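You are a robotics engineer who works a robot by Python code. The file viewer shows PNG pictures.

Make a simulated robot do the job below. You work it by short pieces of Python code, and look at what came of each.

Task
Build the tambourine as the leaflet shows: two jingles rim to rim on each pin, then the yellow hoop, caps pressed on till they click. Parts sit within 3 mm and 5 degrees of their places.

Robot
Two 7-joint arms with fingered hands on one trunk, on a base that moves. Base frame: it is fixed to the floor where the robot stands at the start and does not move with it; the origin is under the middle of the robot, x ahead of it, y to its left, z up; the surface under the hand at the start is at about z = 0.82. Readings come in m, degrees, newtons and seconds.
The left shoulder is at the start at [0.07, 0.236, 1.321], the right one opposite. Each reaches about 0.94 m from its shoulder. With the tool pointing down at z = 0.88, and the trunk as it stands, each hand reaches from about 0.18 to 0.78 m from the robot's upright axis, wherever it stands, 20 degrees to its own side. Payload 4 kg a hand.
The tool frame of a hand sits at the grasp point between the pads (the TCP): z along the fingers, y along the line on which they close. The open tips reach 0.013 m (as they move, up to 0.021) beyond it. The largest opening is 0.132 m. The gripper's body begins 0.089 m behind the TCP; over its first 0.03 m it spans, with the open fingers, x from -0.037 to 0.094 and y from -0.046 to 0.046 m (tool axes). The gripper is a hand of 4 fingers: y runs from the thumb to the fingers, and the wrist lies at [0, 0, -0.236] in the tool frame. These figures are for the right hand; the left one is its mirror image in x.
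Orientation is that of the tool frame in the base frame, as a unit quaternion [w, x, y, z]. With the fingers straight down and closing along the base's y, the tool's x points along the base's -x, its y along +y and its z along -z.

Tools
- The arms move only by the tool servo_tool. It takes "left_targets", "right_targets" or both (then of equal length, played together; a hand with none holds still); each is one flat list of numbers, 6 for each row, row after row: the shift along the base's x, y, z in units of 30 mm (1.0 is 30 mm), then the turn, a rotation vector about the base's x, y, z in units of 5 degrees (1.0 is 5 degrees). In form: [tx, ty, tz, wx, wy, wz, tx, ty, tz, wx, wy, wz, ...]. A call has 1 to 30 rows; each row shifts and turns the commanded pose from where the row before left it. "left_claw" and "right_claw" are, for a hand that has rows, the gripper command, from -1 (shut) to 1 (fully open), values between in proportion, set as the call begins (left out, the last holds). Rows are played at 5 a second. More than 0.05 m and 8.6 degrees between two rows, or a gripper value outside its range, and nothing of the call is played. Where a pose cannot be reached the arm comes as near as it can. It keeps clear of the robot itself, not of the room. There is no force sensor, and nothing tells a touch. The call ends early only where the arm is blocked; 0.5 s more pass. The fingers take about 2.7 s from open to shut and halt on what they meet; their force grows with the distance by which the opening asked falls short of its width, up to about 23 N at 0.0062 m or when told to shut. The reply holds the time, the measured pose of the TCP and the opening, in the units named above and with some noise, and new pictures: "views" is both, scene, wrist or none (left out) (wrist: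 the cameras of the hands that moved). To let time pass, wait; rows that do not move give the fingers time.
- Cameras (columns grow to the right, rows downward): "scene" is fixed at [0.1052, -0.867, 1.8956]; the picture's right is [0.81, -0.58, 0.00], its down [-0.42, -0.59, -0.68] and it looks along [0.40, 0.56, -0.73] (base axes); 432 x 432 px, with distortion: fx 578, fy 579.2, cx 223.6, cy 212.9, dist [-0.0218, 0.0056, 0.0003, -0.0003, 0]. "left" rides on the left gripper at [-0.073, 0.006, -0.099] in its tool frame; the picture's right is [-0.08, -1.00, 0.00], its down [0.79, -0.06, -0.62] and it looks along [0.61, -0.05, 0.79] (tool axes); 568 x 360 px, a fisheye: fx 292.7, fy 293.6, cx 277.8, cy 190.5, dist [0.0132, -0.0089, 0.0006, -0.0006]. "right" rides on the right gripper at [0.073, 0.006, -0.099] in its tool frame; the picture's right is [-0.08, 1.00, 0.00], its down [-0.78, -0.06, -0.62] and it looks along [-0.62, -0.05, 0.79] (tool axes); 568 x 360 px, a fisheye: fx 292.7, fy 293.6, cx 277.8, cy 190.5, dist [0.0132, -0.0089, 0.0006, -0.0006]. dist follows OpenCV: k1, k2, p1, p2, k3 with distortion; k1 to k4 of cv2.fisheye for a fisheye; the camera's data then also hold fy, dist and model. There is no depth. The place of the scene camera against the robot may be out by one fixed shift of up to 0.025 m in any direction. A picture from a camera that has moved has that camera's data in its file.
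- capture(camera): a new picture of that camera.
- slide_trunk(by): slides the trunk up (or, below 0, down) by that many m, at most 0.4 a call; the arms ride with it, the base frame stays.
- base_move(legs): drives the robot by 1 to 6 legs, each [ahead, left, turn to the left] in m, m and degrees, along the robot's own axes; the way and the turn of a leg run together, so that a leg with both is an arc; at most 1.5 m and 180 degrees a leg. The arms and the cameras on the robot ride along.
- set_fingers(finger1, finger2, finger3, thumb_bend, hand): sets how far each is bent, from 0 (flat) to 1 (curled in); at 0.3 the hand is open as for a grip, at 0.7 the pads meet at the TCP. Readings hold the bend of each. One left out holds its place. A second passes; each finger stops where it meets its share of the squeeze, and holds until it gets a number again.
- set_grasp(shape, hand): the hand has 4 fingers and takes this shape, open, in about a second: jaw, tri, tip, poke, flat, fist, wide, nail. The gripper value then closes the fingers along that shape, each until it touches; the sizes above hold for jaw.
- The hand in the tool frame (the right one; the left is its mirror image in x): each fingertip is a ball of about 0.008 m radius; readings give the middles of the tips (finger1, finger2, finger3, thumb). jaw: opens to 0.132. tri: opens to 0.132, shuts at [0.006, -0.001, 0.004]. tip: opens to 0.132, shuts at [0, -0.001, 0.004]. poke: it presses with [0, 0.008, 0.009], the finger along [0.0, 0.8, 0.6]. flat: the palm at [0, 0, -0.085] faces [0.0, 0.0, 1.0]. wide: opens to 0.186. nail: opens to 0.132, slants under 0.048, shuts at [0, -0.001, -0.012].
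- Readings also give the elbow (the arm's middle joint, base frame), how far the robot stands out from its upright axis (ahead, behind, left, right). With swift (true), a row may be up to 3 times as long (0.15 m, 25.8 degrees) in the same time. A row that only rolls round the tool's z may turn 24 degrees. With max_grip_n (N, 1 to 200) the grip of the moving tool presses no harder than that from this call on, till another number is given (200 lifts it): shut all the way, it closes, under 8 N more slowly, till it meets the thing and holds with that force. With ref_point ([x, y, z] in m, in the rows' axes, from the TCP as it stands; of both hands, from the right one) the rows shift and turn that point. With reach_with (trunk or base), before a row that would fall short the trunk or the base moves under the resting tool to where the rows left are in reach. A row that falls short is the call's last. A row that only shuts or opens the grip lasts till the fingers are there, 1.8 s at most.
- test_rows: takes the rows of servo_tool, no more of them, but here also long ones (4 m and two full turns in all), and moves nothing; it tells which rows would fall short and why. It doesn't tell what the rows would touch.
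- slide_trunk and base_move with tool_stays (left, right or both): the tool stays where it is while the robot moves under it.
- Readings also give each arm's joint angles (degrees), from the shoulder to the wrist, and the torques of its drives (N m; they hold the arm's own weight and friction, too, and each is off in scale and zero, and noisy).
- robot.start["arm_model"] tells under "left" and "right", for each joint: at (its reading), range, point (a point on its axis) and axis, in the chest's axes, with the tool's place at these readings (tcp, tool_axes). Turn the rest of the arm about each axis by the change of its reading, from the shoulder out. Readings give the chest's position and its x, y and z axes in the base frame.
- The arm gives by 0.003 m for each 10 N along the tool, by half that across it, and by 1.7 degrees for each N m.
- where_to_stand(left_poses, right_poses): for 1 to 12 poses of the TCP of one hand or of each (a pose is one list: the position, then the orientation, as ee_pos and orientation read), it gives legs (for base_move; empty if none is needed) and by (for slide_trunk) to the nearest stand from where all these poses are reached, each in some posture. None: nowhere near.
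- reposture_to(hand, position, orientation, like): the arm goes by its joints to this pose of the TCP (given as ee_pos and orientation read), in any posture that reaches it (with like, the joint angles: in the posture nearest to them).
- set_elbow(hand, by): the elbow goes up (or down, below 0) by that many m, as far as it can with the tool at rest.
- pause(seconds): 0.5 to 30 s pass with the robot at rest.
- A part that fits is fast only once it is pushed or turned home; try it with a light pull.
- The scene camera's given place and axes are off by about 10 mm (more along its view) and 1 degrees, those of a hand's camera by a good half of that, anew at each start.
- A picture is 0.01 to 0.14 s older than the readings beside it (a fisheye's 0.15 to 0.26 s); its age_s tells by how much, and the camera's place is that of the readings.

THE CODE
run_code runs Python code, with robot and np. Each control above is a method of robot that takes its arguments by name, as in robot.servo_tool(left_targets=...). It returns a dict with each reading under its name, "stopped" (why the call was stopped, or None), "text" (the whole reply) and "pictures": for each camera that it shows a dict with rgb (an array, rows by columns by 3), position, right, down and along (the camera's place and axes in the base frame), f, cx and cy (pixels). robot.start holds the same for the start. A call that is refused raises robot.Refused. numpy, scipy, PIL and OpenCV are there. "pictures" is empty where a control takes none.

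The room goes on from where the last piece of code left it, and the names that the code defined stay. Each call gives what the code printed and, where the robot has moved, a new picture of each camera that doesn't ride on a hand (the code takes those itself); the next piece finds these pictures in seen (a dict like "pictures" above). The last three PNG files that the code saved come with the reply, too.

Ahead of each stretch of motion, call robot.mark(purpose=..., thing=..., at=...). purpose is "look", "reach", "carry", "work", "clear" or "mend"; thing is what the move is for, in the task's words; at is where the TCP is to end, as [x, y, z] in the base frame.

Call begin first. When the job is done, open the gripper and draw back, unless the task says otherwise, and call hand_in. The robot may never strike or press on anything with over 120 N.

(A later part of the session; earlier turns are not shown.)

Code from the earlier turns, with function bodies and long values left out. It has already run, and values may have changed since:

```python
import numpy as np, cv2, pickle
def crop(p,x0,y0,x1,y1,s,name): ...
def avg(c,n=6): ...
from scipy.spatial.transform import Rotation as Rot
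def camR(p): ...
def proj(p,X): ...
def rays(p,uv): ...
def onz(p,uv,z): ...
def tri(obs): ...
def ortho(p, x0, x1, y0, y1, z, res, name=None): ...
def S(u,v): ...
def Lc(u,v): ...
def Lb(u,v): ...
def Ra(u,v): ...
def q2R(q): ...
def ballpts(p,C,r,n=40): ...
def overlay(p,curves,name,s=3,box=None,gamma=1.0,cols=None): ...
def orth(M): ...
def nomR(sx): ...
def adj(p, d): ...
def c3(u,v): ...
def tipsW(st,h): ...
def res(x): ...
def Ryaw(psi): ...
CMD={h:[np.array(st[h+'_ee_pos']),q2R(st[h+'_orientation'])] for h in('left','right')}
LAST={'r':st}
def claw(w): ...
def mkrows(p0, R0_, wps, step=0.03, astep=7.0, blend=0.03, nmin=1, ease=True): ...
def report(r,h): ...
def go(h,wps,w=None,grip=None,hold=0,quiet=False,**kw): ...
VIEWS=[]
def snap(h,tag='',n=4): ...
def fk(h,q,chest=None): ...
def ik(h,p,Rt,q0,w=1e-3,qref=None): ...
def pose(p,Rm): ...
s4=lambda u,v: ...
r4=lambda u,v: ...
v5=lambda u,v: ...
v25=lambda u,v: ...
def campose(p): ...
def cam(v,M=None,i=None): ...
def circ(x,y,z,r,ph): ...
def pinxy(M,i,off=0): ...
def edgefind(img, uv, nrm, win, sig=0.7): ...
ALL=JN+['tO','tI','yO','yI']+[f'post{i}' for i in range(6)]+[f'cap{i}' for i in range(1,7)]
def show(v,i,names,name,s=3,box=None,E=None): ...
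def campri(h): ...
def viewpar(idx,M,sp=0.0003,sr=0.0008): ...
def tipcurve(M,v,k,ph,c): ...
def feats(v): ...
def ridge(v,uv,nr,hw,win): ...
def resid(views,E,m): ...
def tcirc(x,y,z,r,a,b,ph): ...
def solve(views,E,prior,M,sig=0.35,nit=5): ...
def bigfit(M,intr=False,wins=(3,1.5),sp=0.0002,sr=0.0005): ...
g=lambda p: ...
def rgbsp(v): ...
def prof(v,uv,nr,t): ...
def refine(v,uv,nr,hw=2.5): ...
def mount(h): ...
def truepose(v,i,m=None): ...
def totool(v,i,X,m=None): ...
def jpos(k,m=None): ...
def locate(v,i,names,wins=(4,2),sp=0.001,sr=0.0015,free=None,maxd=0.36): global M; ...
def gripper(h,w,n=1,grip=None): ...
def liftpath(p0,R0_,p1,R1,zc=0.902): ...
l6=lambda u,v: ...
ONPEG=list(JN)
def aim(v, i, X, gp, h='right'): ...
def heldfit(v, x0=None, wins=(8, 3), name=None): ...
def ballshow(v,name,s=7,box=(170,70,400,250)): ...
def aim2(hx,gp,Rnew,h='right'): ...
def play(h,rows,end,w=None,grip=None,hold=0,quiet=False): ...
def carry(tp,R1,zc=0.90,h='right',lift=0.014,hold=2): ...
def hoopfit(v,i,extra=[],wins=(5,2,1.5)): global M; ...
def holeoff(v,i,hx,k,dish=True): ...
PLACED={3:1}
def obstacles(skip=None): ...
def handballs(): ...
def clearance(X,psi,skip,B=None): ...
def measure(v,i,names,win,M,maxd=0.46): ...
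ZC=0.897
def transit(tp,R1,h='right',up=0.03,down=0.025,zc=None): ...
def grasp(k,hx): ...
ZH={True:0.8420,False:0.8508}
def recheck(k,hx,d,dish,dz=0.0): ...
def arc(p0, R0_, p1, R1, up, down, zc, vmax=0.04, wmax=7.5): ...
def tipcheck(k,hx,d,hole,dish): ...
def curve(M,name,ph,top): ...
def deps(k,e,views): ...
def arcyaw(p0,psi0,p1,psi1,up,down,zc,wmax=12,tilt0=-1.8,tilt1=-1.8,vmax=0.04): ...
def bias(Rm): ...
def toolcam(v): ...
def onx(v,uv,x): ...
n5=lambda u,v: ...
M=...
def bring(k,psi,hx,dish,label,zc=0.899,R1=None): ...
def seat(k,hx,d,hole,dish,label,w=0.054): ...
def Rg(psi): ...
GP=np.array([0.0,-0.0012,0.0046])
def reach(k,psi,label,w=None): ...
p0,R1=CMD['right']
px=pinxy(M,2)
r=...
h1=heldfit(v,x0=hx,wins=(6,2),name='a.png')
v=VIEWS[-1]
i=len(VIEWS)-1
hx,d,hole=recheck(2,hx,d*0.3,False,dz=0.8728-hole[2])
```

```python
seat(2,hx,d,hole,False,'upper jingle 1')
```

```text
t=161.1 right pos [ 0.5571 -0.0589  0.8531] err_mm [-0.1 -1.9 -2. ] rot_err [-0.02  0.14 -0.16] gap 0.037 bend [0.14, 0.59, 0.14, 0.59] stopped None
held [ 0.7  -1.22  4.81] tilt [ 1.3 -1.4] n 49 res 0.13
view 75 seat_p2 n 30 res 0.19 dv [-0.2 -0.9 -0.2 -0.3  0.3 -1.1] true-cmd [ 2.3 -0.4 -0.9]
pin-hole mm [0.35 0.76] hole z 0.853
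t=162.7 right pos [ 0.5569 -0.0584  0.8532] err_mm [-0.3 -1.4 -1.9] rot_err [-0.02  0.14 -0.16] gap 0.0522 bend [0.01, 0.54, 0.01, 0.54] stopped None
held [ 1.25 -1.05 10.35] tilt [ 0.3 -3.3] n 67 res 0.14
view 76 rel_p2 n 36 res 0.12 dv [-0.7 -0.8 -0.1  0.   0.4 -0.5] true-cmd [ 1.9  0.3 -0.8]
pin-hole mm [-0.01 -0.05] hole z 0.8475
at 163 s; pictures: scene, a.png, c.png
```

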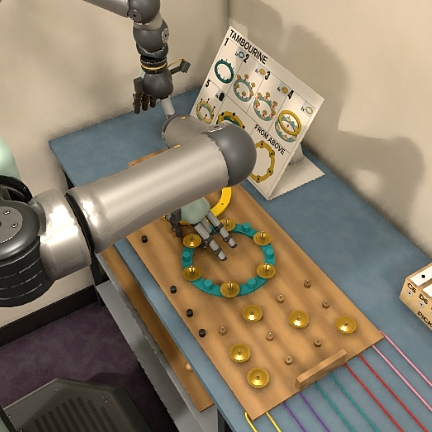

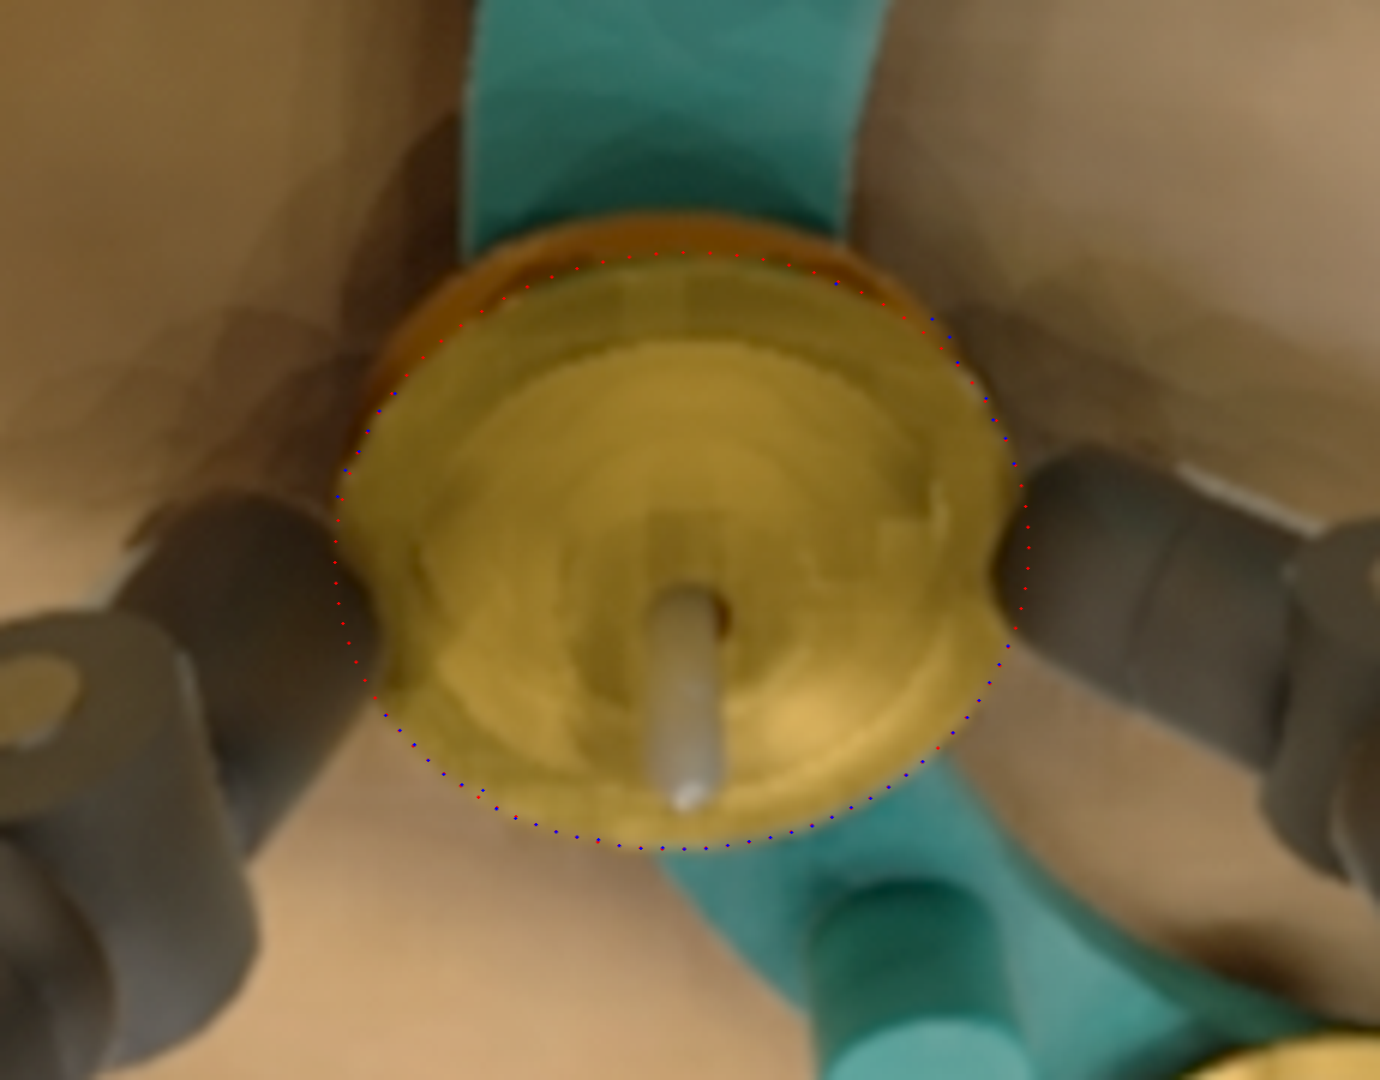

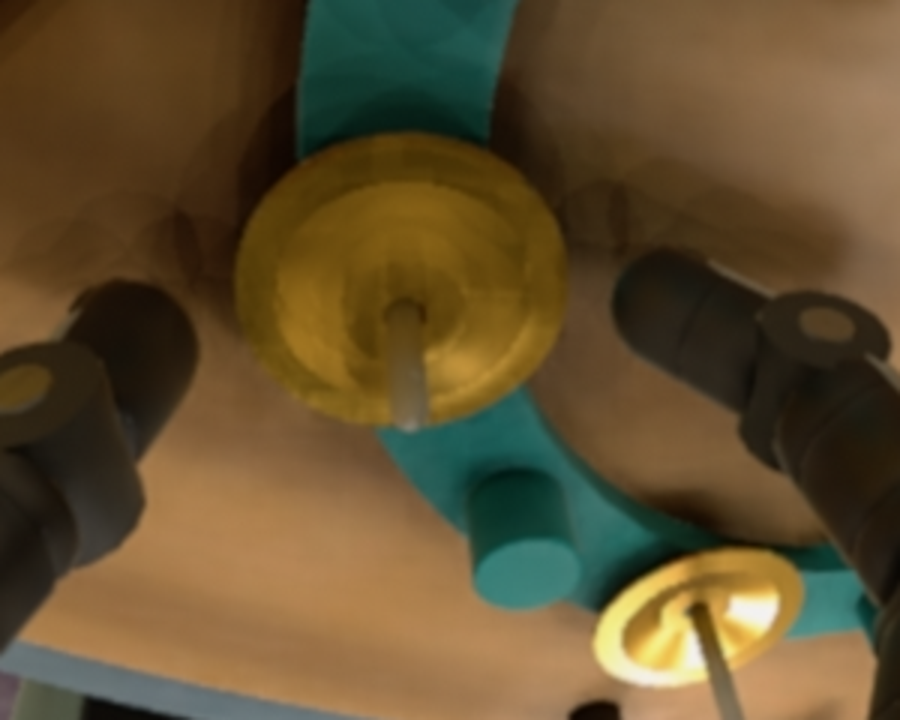

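```python
def grasp(k,hx):
    R1=CMD['right'][1]; tp=aim2(hx,GP,R1); e=np.linalg.norm(tp-CMD['right'][0]); assert e<0.0045,e
    if e>0.0006: go('right',[(tp,R1)],quiet=True)
    r=gripper('right',0.0345,n=3,grip=3)
    if k in ONPEG: ONPEG.remove(k)
    v=snap('right','grip'+k); hx=heldfit(v,wins=(5,2),name='a.png')
    LAST['hx']=hx
    assert 0.036<r['right_finger_gap']<0.0435 and np.linalg.norm(hx[:3]-GP)<0.002
    return hx
def bring(k,psi,hx,dish,label,zc=0.899,R1=None):
    R1=Rg(psi) if R1 is None else R1; px=pinxy(M,k); zr=0.8845 if dish else 0.8825; tp=np.array([*px,zr])-R1@hx[:3]-bias(R1)*[1,1,0]
    print('clearance',clearance(np.array([*px,0.845]),psi,k))
    robot.mark(purpose='carry',thing=label,at=[float(tp[0]),float(tp[1]),0.849]); p0,R0_=CMD['right']
    up=[z for z in(p0[2]+0.004,p0[2]+0.011,p0[2]+0.022,p0[2]+0.038) if z<zc-0.005]+[zc]
    rows=arc(p0,R0_,tp,R1,up,[zc-0.003,tp[2]+0.002,tp[2]],zc,vmax=0.036)
    play('right',[rows],(tp,R1),hold=1)
    v=snap('right',f'hover_p{k}'); i=len(VIEWS)-1
    hx=heldfit(v,x0=hx,wins=(8,3,2)); E=hoopfit(v,i,wins=(7,3,1.5)); d,hole=holeoff(v,i,hx,k,dish)
    LAST['hx']=hx
    show(v,i,ALL[12:],'b.png',s=2,E=E)
    n=sum(len(e[2]) for e in E); assert n>17 and np.linalg.norm(d)<0.0045
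    return recheck(k,hx,d*0.3,dish,dz=0.8728-hole[2])
print(ONPEG,PLACED)
hx=reach('C4',165,'upper jingle 2')
```

```text
['A2', 'B1', 'B3', 'C1', 'C4'] {3: 1, 4: 1, 0: 1, 1: 1, 5: 1, 2: 2}
clearance (np.float64(8.6), 'B4peg')
t=168.9 right pos [ 0.697  -0.4446  0.8437] err_mm [ 1.  -1.  -1.6] rot_err [ 0.02 -0.06 -0.17] gap 0.0524 bend [0.02, 0.54, 0.01, 0.54] stopped None
held [-1.3  -1.74  4.42] tilt [0.6 0.1] n 66 res 0.09
at 169 s; pictures: scene, a.png
```

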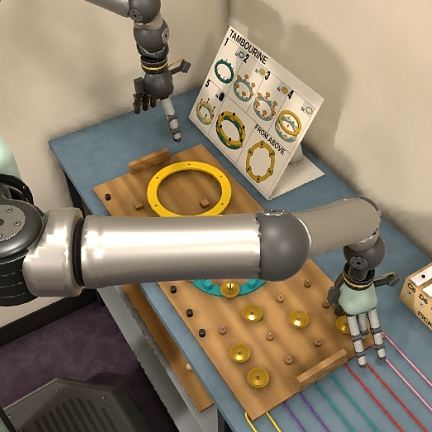

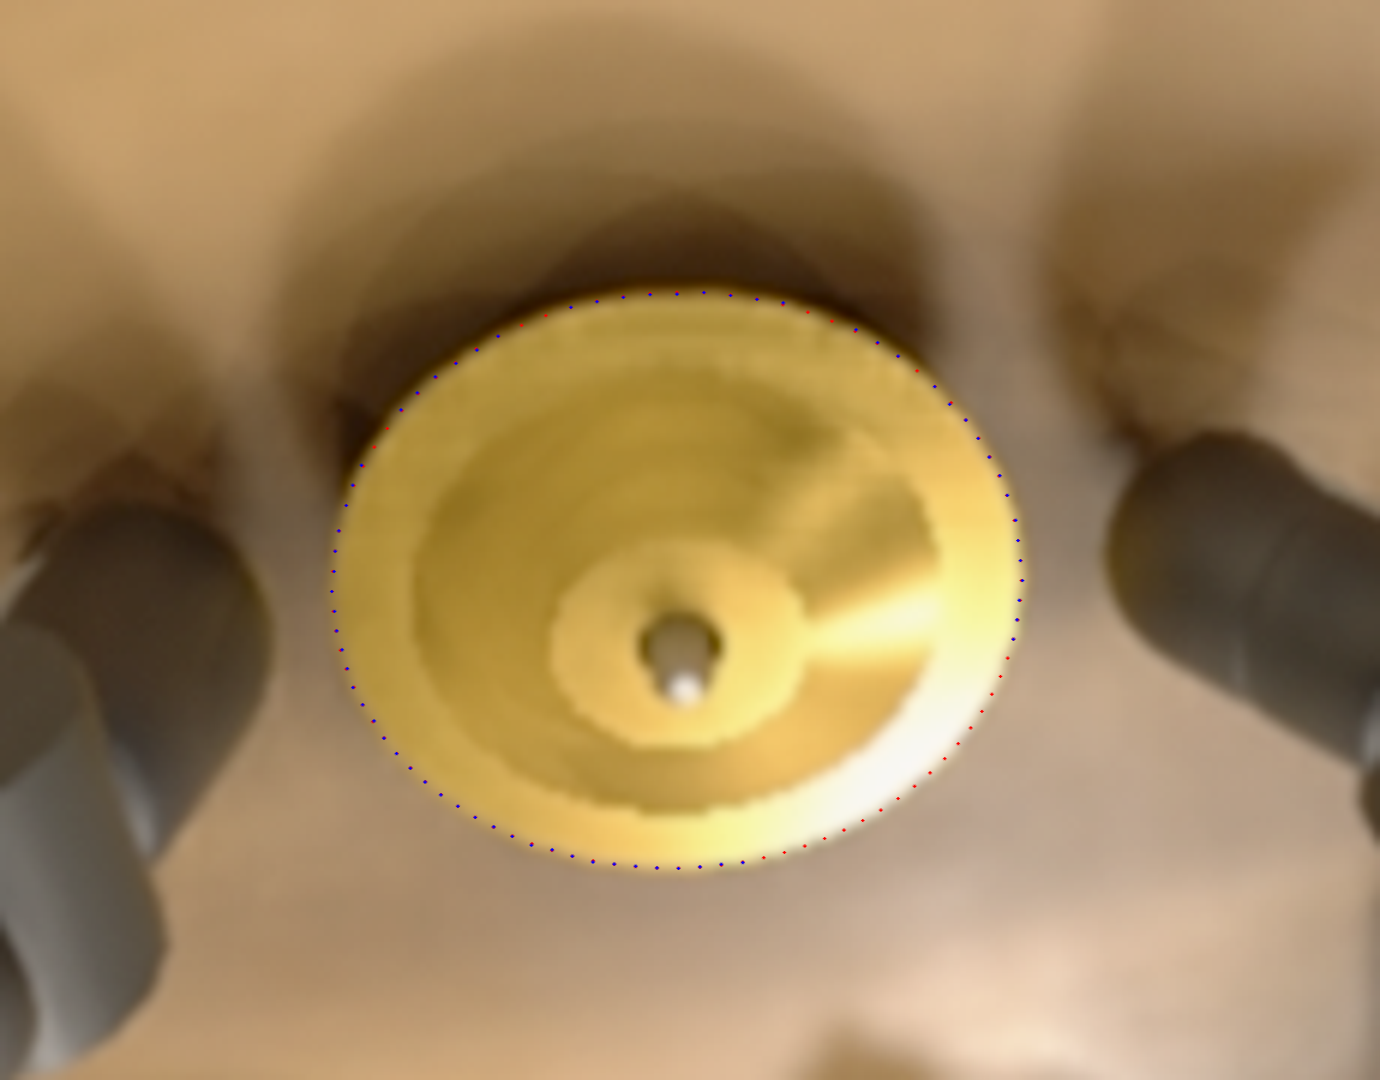

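```python
hx=grasp('C4',hx)
hx,d,hole=bring(1,135,hx,False,'upper jingle 2')
```

```text
t=170.8 right pos [ 0.6956 -0.4438  0.8449] err_mm [ 0.7 -1.1 -0.6] rot_err [ 0.02 -0.06 -0.17] gap 0.04 bend [0.07, 0.59, 0.11, 0.57] stopped None
held [ 0.72 -1.52  3.72] tilt [ 0.7 -0.3] n 51 res 0.13
clearance (np.float64(13.6), 'yel')
t=176.3 right pos [ 0.6562 -0.0606  0.8863] err_mm [ 1.4 -0.1  0. ] rot_err [-0.18  0.03  0.08] gap 0.0399 bend [0.07, 0.59, 0.07, 0.57] stopped None
held [ 0.76 -1.69  3.5 ] tilt [0.9 0.7] n 33 res 0.09
view 79 hover_p1 n 37 res 0.22 dv [-0.9  2.4  1.4 -0.4 -0.8  3.1] true-cmd [2.8 2.1 0.4]
pin-hole mm [-1.11 -3.08] hole z 0.8868
t=177.0 right pos [ 0.6564 -0.0621  0.8721] err_mm [ 1.9 -0.7 -0.2] rot_err [-0.07 -0.01  0.08] gap 0.04 bend [0.07, 0.59, 0.07, 0.57] stopped None
held [ 0.5  -1.23  2.38] tilt [ 2.1 -0.8] n 34 res 0.11
view 80 tip_p1 n 28 res 0.15 dv [ 0.3 -0.3  1.   0.1  0.4  1.8] true-cmd [ 3.1  0.8 -0.3]
pin-hole mm [-0.62 -0.56] hole z 0.8732
at 177 s; pictures: scene, a.png, b.png, c.png
```

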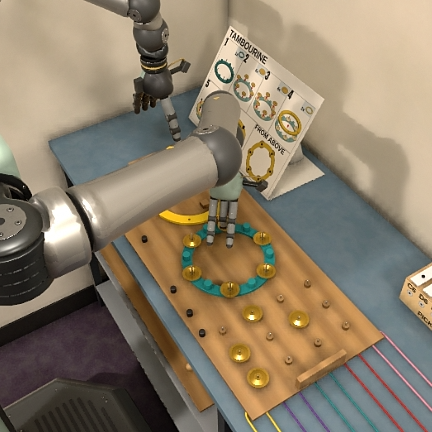

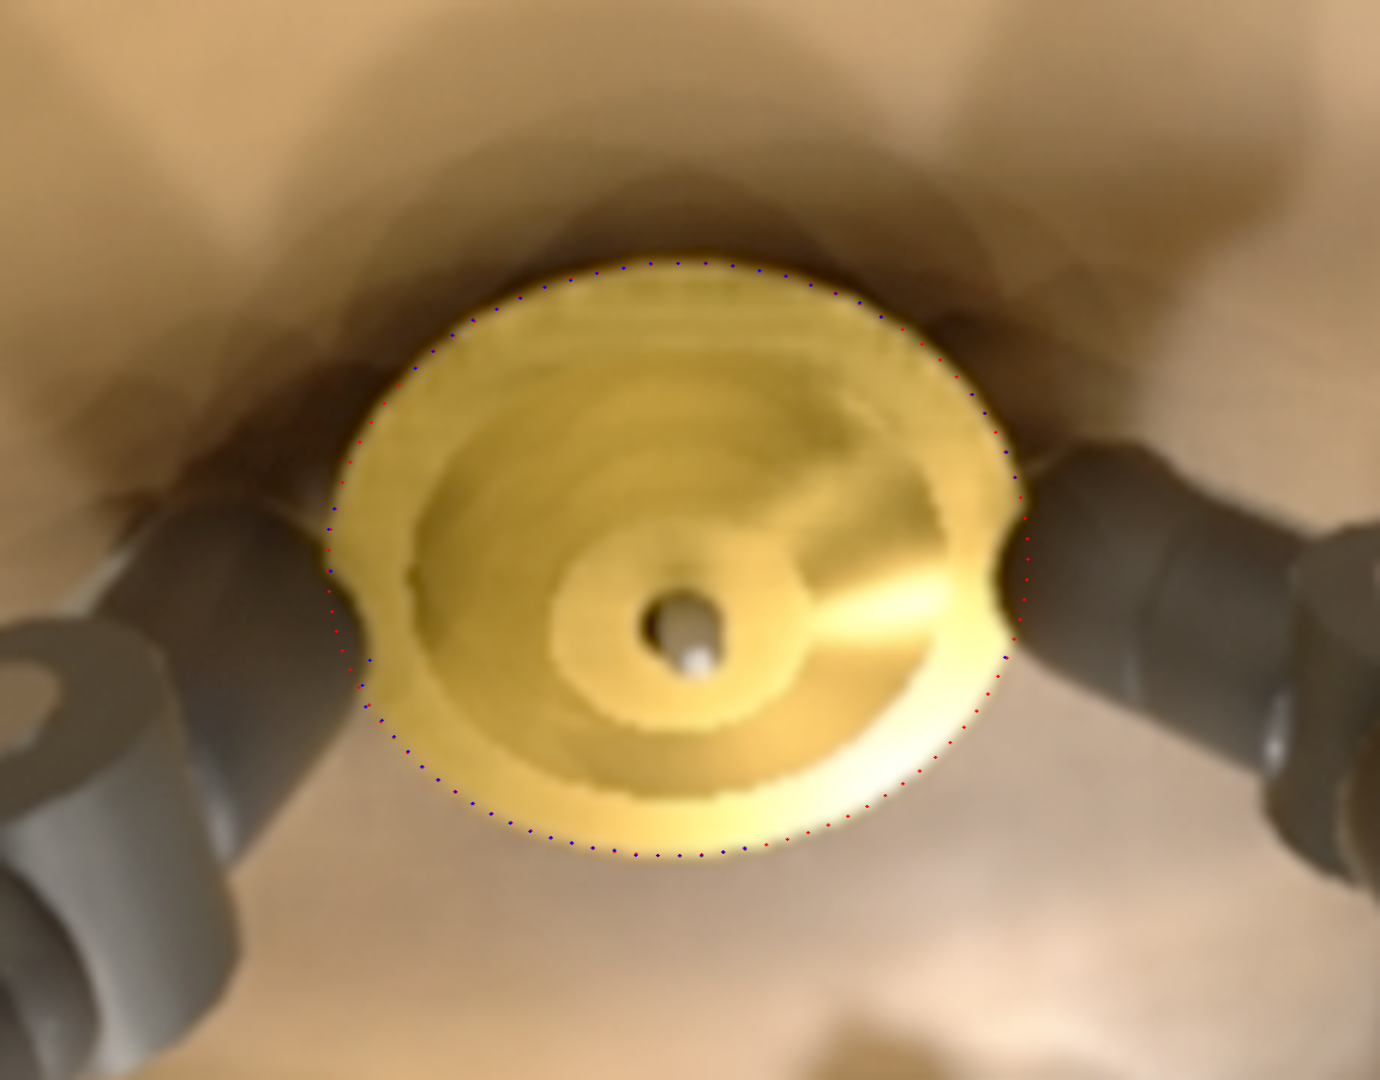

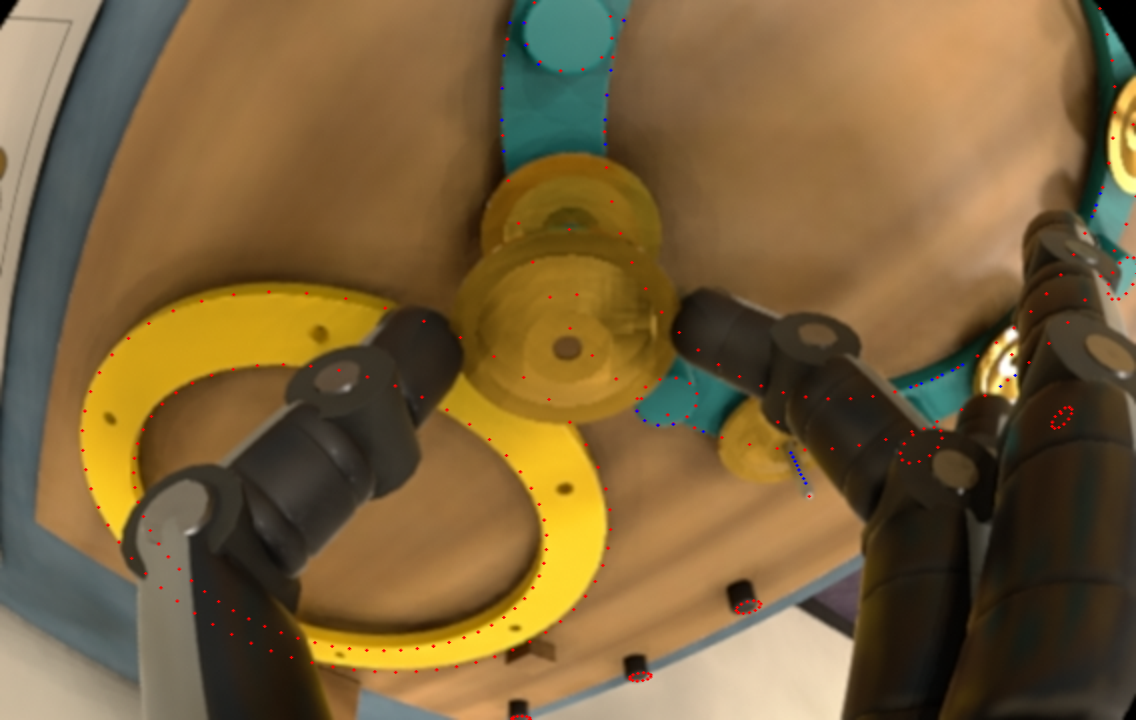

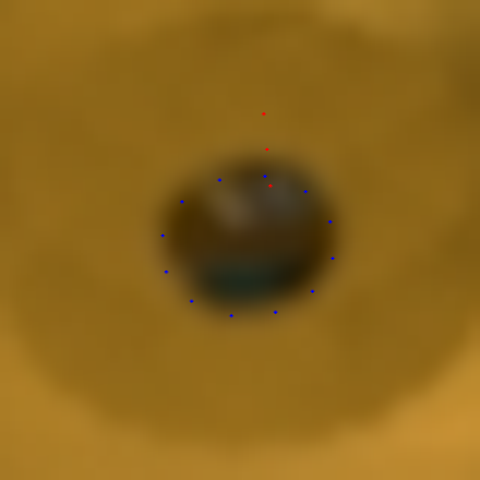

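```python
hx[2]=0.0033
seat(1,hx,d,hole,False,'upper jingle 2')
```

```text
t=178.7 right pos [ 0.6548 -0.0614  0.8516] err_mm [ 0.8  0.4 -0.3] rot_err [-0.18  0.03  0.08] gap 0.04 bend [0.07, 0.59, 0.07, 0.57] stopped None
held [ 2.69 -0.8   2.41] tilt [ 5.3 -3.4] n 60 res 0.27
view 81 seat_p1 n 39 res 0.22 dv [-0.5  0.3  0.5 -0.1 -0.5 -0.5] true-cmd [ 1.8  1.8 -0.6]
pin-hole mm [-0.    1.03] hole z 0.8525
Traceback (most recent call last):
  File "code76", line 2, in <module>
    seat(1,hx,d,hole,False,'upper jingle 2')
    ~~~~^^^^^^^^^^^^^^^^^^^^^^^^^^^^^^^^^^^^
  File "code68", line 8, in seat
    assert np.linalg.norm(h1[:3]-hx[:3])<0.002 and np.linalg.norm(d)<0.0018
           ^^^^^^^^^^^^^^^^^^^^^^^^^^^^^^^^^^^^^^^^^^^^^^^^^^^^^^^^^^^^^^^^
AssertionError
at 179 s; pictures: scene, a.png
```

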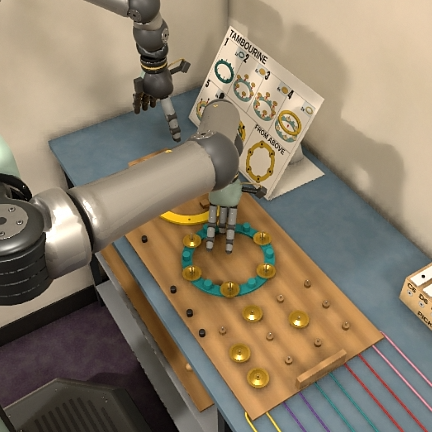

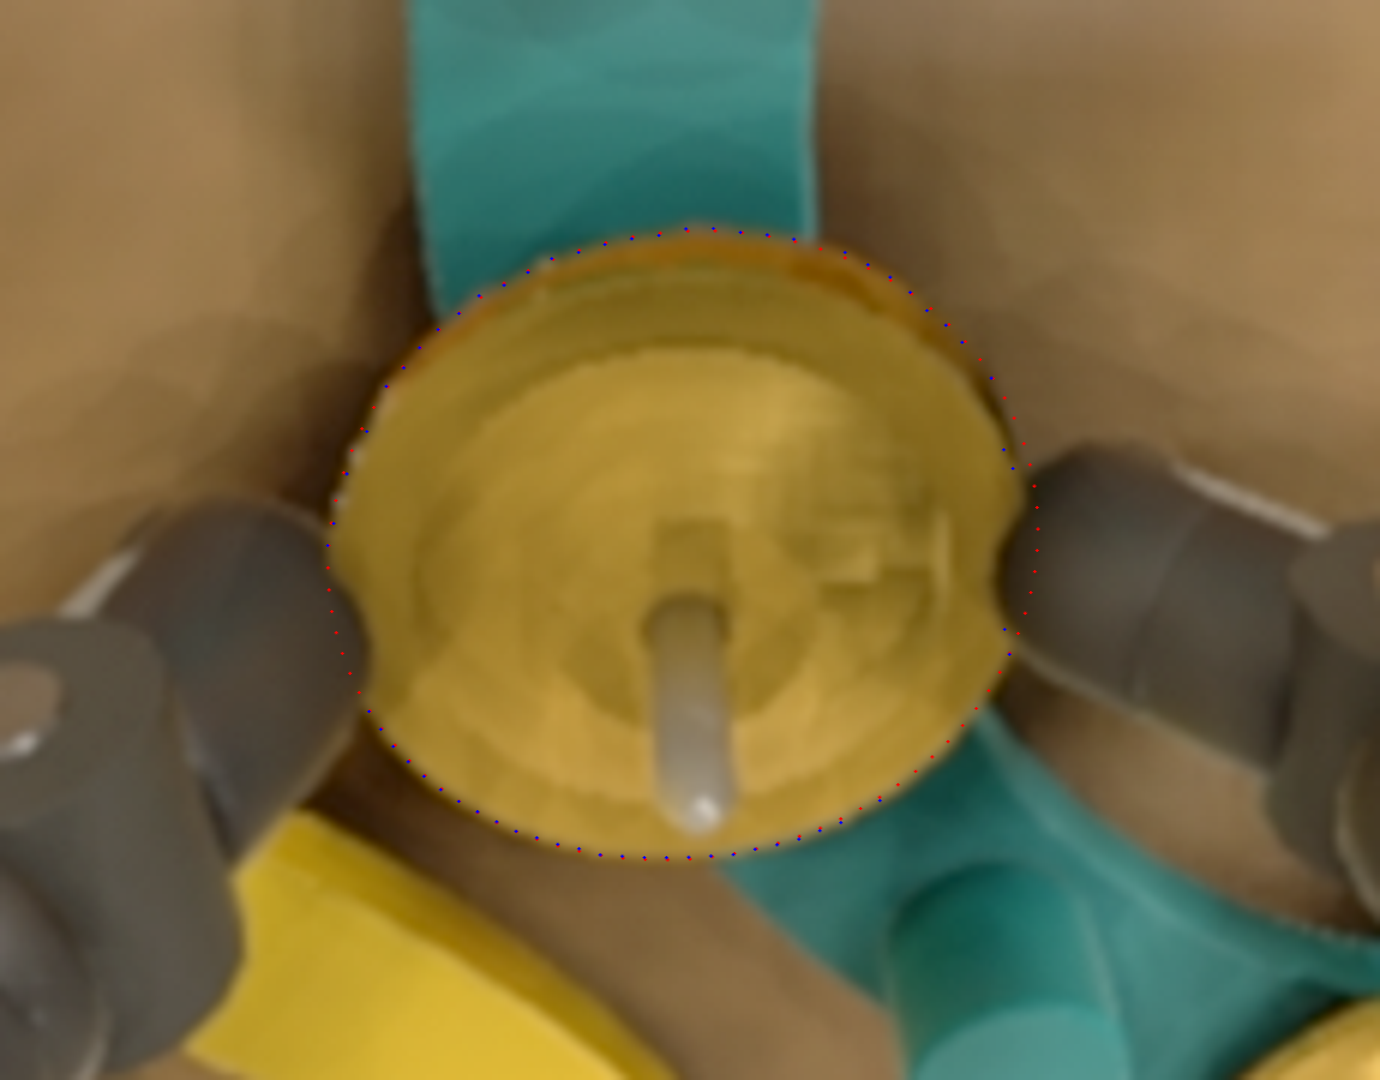

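```python
def release(k,h1,dish,label,w=0.054):
    p3=CMD['right'][0]
    robot.mark(purpose='clear',thing=label,at=[float(p3[0]),float(p3[1]),ZC])
    gripper('right',w,n=1); PLACED[k]=PLACED.get(k,0)+1
    v=snap('right',f'rel_p{k}'); i=len(VIEWS)-1
    h2=heldfit(v,x0=h1+np.array([0,0,0.004,0,0]),wins=(6,3,2)); E=hoopfit(v,i); holeoff(v,i,h2,k,dish); crop(v,150,60,450,300,3,'c.png')
def seat(k,hx,d,hole,dish,label,w=0.054):
    R1=CMD['right'][1]; p0=CMD['right'][0]; zh=ZH[dish]
    p1=p0+[d[0]*0.8,d[1]*0.8,-0.001]; p2=p1+[0,0,-0.006]; p3=np.r_[p2[:2],p0[2]+zh-hole[2]]
    play('right',[mkrows(p0,R1,[(p1,R1)]),mkrows(p1,R1,[(p2,R1)],step=0.0031,ease=False),mkrows(p2,R1,[(p3,R1)],step=0.008)],(p3,R1),hold=2)
    v=snap('right',f'seat_p{k}'); i=len(VIEWS)-1
    h1=heldfit(v,x0=hx,wins=(2.5,2),name='a.png'); E=hoopfit(v,i); d,hole=holeoff(v,i,h1,k,dish); LAST['h1']=h1
    assert np.linalg.norm(h1[:3]-hx[:3])<0.003 and np.linalg.norm(d)<0.0018
    release(k,h1,dish,label,w)
release(1,hx,False,'upper jingle 2')
```

```text
t=180.4 right pos [ 0.6548 -0.0614  0.8514] err_mm [ 0.8  0.4 -0.5] rot_err [-0.07 -0.01  0.08] gap 0.053 bend [0.05, 0.54, 0.04, 0.54] stopped None
held [ 2.44 -1.71  6.03] tilt [2.9 0.1] n 69 res 0.17
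view 82 rel_p1 n 40 res 0.26 dv [-0.3  0.3  0.3 -0.  -0.8 -0.5] true-cmd [ 1.8  1.6 -0.6]
pin-hole mm [-0.42  0.15] hole z 0.8489
at 180 s; pictures: scene, c.png
```

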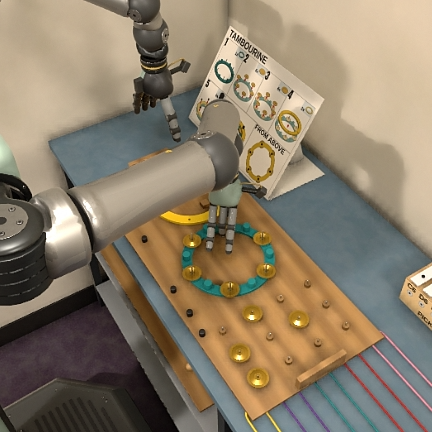

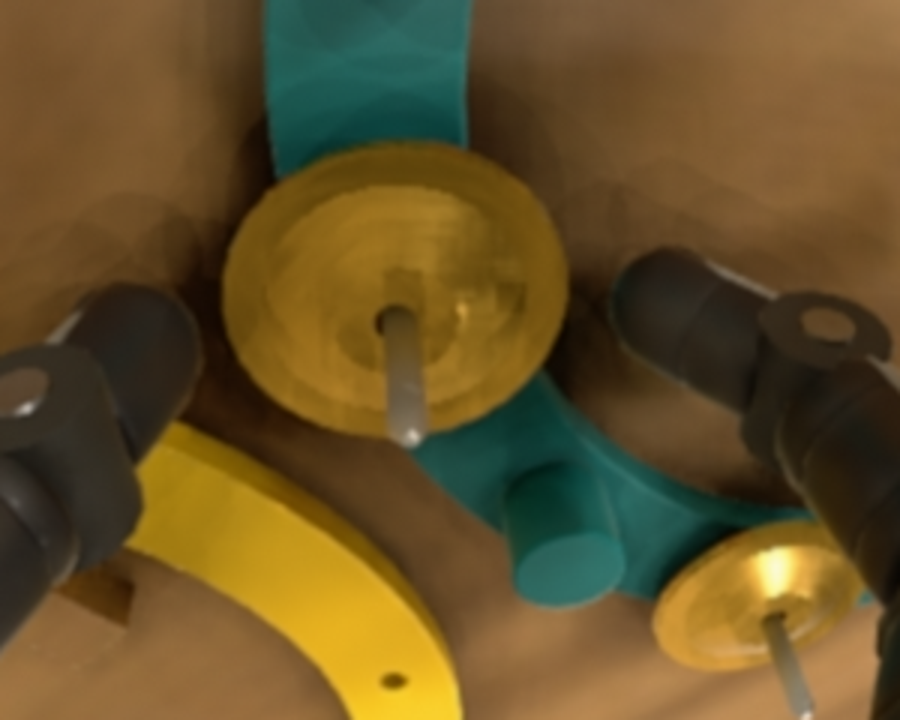

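```python
hx=reach('C1',125,'upper jingle 3'); hx=grasp('C1',hx)
hx,d,hole=bring(4,132,hx,False,'upper jingle 3')
```

```text
clearance (np.float64(20.3), 'B1')
t=186.6 right pos [ 0.4705 -0.4322  0.8433] err_mm [ 1.9 -0.4 -2. ] rot_err [0.05 0.07 0.07] gap 0.053 bend [0.02, 0.54, 0.01, 0.54] stopped None
held [-1.17 -0.1   4.73] tilt [1.2 0.5] n 90 res 0.12
t=188.8 right pos [ 0.4688 -0.432   0.8442] err_mm [ 1.8 -0.6 -1. ] rot_err [0.05 0.07 0.07] gap 0.0405 bend [0.13, 0.58, 0.13, 0.57] stopped None
held [-0.33 -1.64  4.47] tilt [1.3 0.3] n 82 res 0.13
clearance (np.float64(9.8), 'A1peg')
t=193.1 right pos [ 0.5503 -0.2264  0.8857] err_mm [ 2.2 -0.7 -1.3] rot_err [-0.04 -0.19 -0.05] gap 0.0404 bend [0.13, 0.58, 0.13, 0.57] stopped None
held [-0.51 -1.58  4.92] tilt [ 1.1 -0.3] n 64 res 0.12
view 85 hover_p4 n 70 res 0.14 dv [-0.5  1.  -1.4 -0.  -0.8 -0.9] true-cmd [ 4.5 -0.6  0.8]
pin-hole mm [-2.62 -0.23] hole z 0.8865
t=193.8 right pos [ 0.5483 -0.2265  0.8713] err_mm [ 1.  -0.8 -2. ] rot_err [-0.04 -0.19 -0.05] gap 0.0404 bend [0.13, 0.58, 0.13, 0.57] stopped None
held [-0.39 -1.55  4.99] tilt [ 1.2 -1.3] n 52 res 0.13
view 86 tip_p4 n 71 res 0.16 dv [ 0.  -0.3 -0.1 -0.3 -1.  -1.8] true-cmd [ 3.6 -0.9 -0.3]
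pin-hole mm [-1.01  0.32] hole z 0.8716
at 194 s; pictures: scene, a.png, b.png, c.png
```

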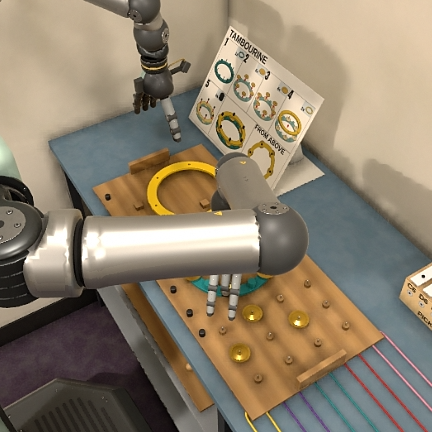

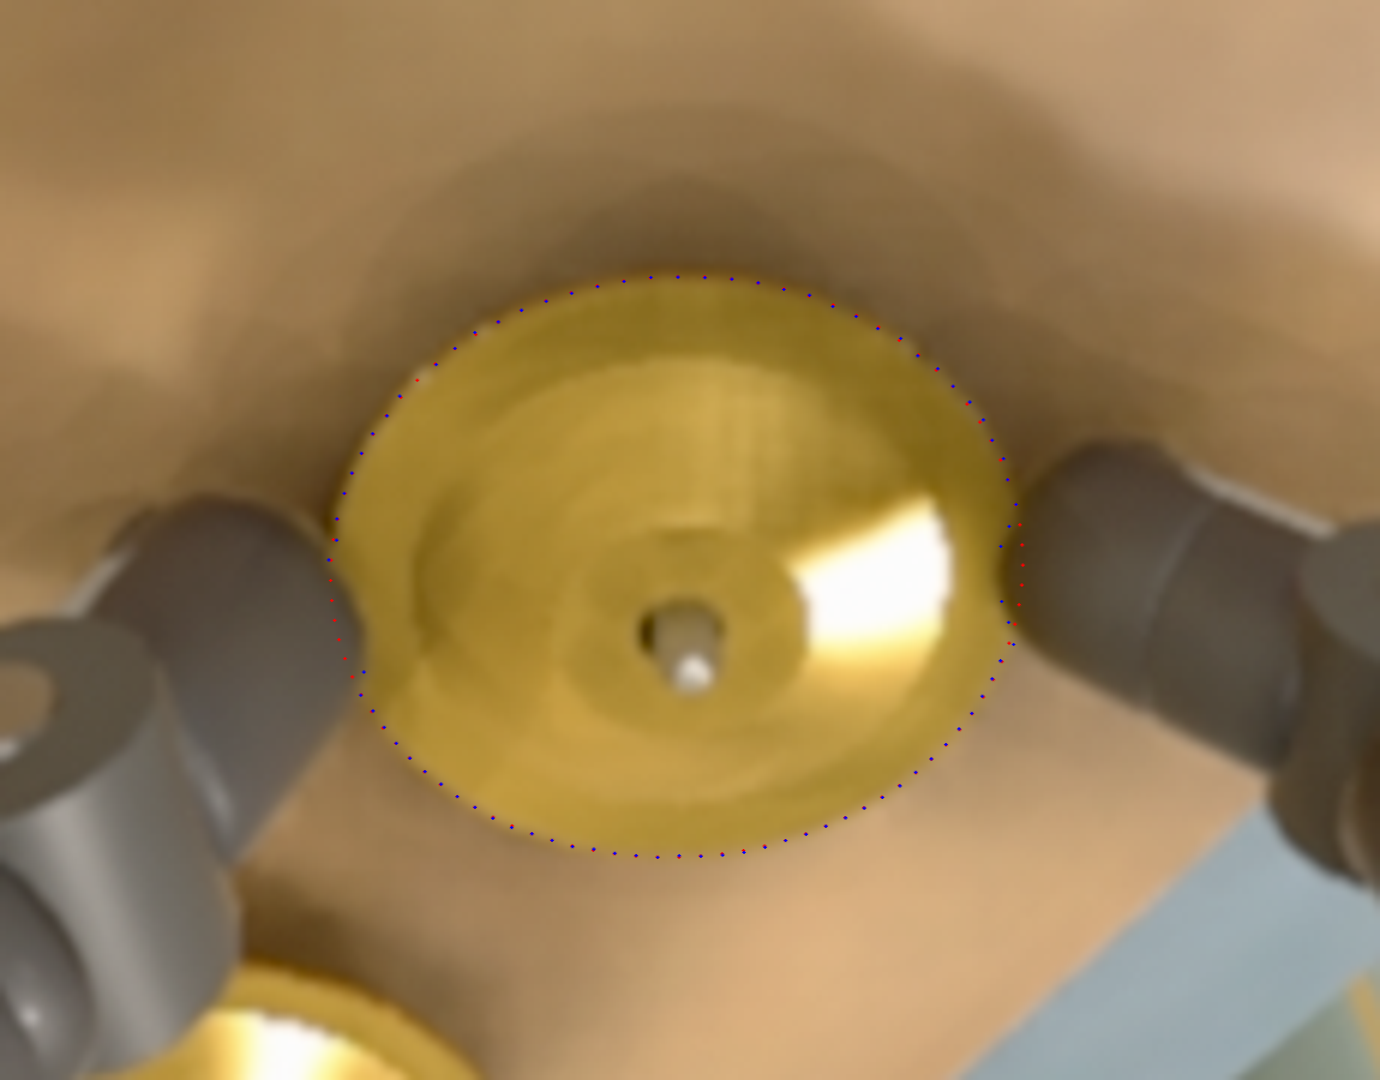

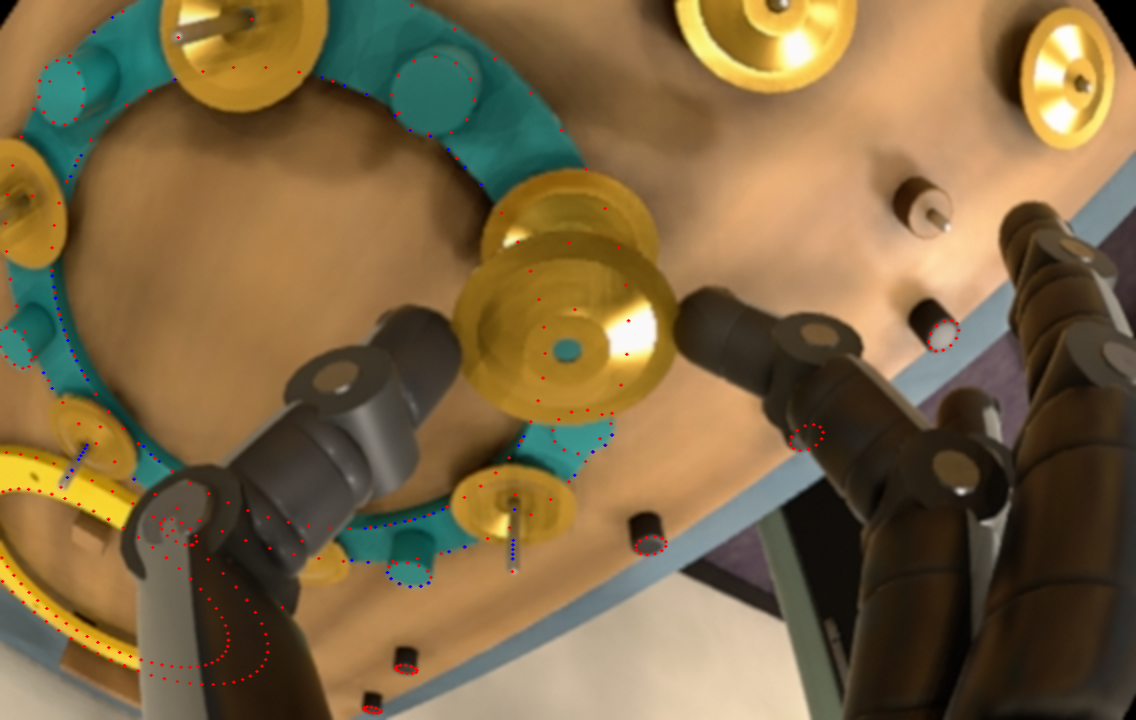

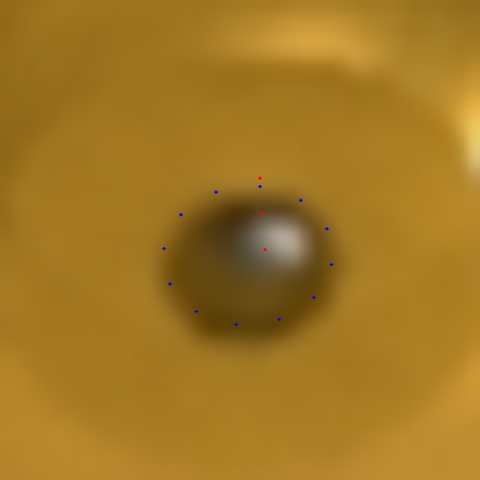

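```python
seat(4,hx,d,hole,False,'upper jingle 3')
```

```text
t=195.5 right pos [ 0.5487 -0.2248  0.8532] err_mm [ 2.2  0.7 -1.3] rot_err [-0.04 -0.19 -0.05] gap 0.0404 bend [0.13, 0.58, 0.13, 0.57] stopped None
held [ 0.78 -1.35  4.57] tilt [ 2. -4.] n 73 res 0.2
view 87 seat_p4 n 86 res 0.2 dv [ 1.5 -1.1 -0.8  0.7 -1.7 -2.6] true-cmd [ 3.8 -1.2 -0.4]
pin-hole mm [-1.1   1.45] hole z 0.8531
Traceback (most recent call last):
  File "code79", line 1, in <module>
    seat(4,hx,d,hole,False,'upper jingle 3')
    ~~~~^^^^^^^^^^^^^^^^^^^^^^^^^^^^^^^^^^^^
  File "code77", line 13, in seat
    assert np.linalg.norm(h1[:3]-hx[:3])<0.003 and np.linalg.norm(d)<0.0018
           ^^^^^^^^^^^^^^^^^^^^^^^^^^^^^^^^^^^^^^^^^^^^^^^^^^^^^^^^^^^^^^^^
AssertionError
at 196 s; pictures: scene, a.png
```

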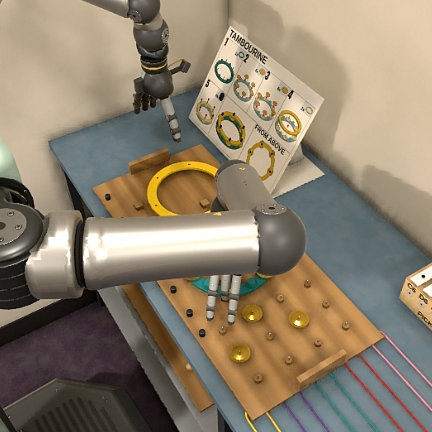

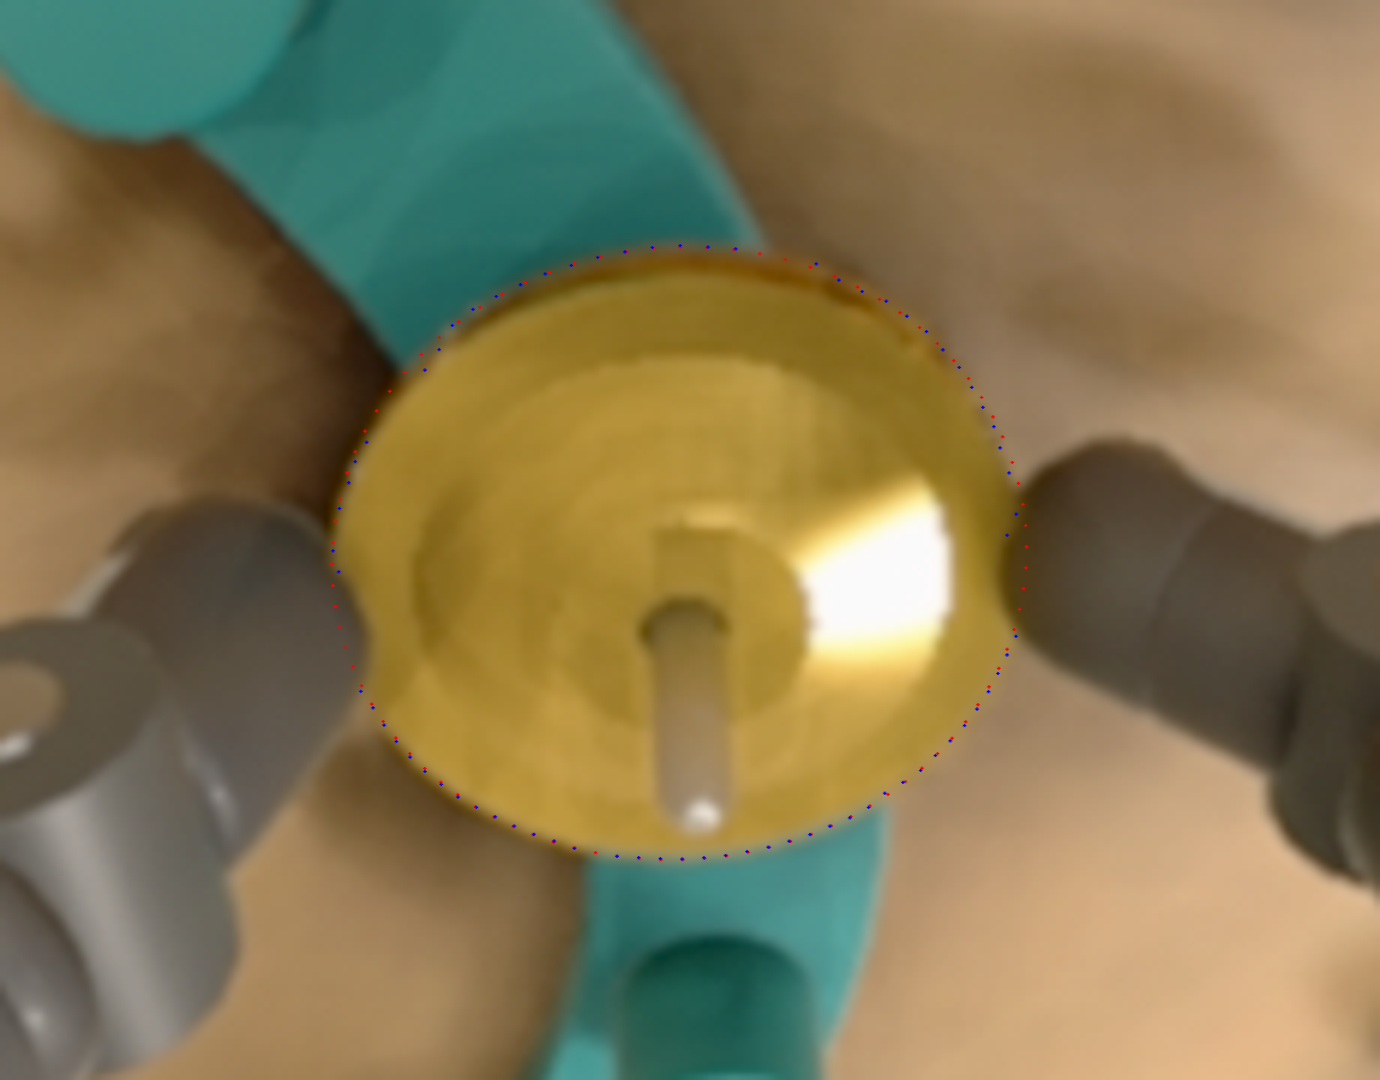

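```python
def seat(k,hx,d,hole,dish,label,w=0.054):
    R1=CMD['right'][1]; p0=CMD['right'][0]; zh=ZH[dish]
    p1=p0+[d[0]*0.8,d[1]*0.8,-0.001]; p2=p1+[0,0,-0.006]; p3=np.r_[p2[:2],p0[2]+zh-hole[2]]
    play('right',[mkrows(p0,R1,[(p1,R1)]),mkrows(p1,R1,[(p2,R1)],step=0.0031,ease=False),mkrows(p2,R1,[(p3,R1)],step=0.008)],(p3,R1),hold=2)
    v=snap('right',f'seat_p{k}'); i=len(VIEWS)-1
    h1=heldfit(v,x0=hx,wins=(2.5,2),name='a.png'); E=hoopfit(v,i); d,hole=holeoff(v,i,hx,k,dish); LAST['h1']=h1
    assert np.linalg.norm(h1[:3]-hx[:3])<0.003 and np.linalg.norm(d)<0.002
    release(k,hx,dish,label,w)
release(4,hx,False,'upper jingle 3')
import shutil; shutil.copy('c.png','d.png')
hx=reach('B1',102,'upper jingle 4'); hx=grasp('B1',hx)
```

```text
t=197.2 right pos [ 0.5488 -0.2247  0.8534] err_mm [ 2.3  0.8 -1.1] rot_err [-0.04 -0.19 -0.05] gap 0.0534 bend [0.03, 0.54, 0.02, 0.54] stopped None
held [ 0.84 -1.07  8.26] tilt [1.  0.6] n 84 res 0.12
view 88 rel_p4 n 77 res 0.23 dv [ 1.2 -0.6 -0.1  1.2 -2.9 -2.3] true-cmd [ 3.6 -0.2 -0.5]
pin-hole mm [-0.59  0.49] hole z 0.8493
clearance (np.float64(17.9), 'B2peg')
t=201.4 right pos [ 0.4754 -0.3652  0.8441] err_mm [ 3.3  0.7 -1.2] rot_err [0.3  0.04 0.01] gap 0.0534 bend [0.01, 0.54, 0.01, 0.54] stopped None
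held [-0.31  0.68  3.95] tilt [1.4 0.6] n 90 res 0.11
t=203.5 right pos [ 0.4721 -0.3662  0.8439] err_mm [ 1.9 -0.2 -2.1] rot_err [0.13 0.02 0.02] gap 0.0376 bend [0.1, 0.59, 0.12, 0.58] stopped None
held [-0.26 -1.36  4.61] tilt [1.8 0.5] n 78 res 0.13
at 204 s; pictures: scene, c.png, d.png, a.png
```

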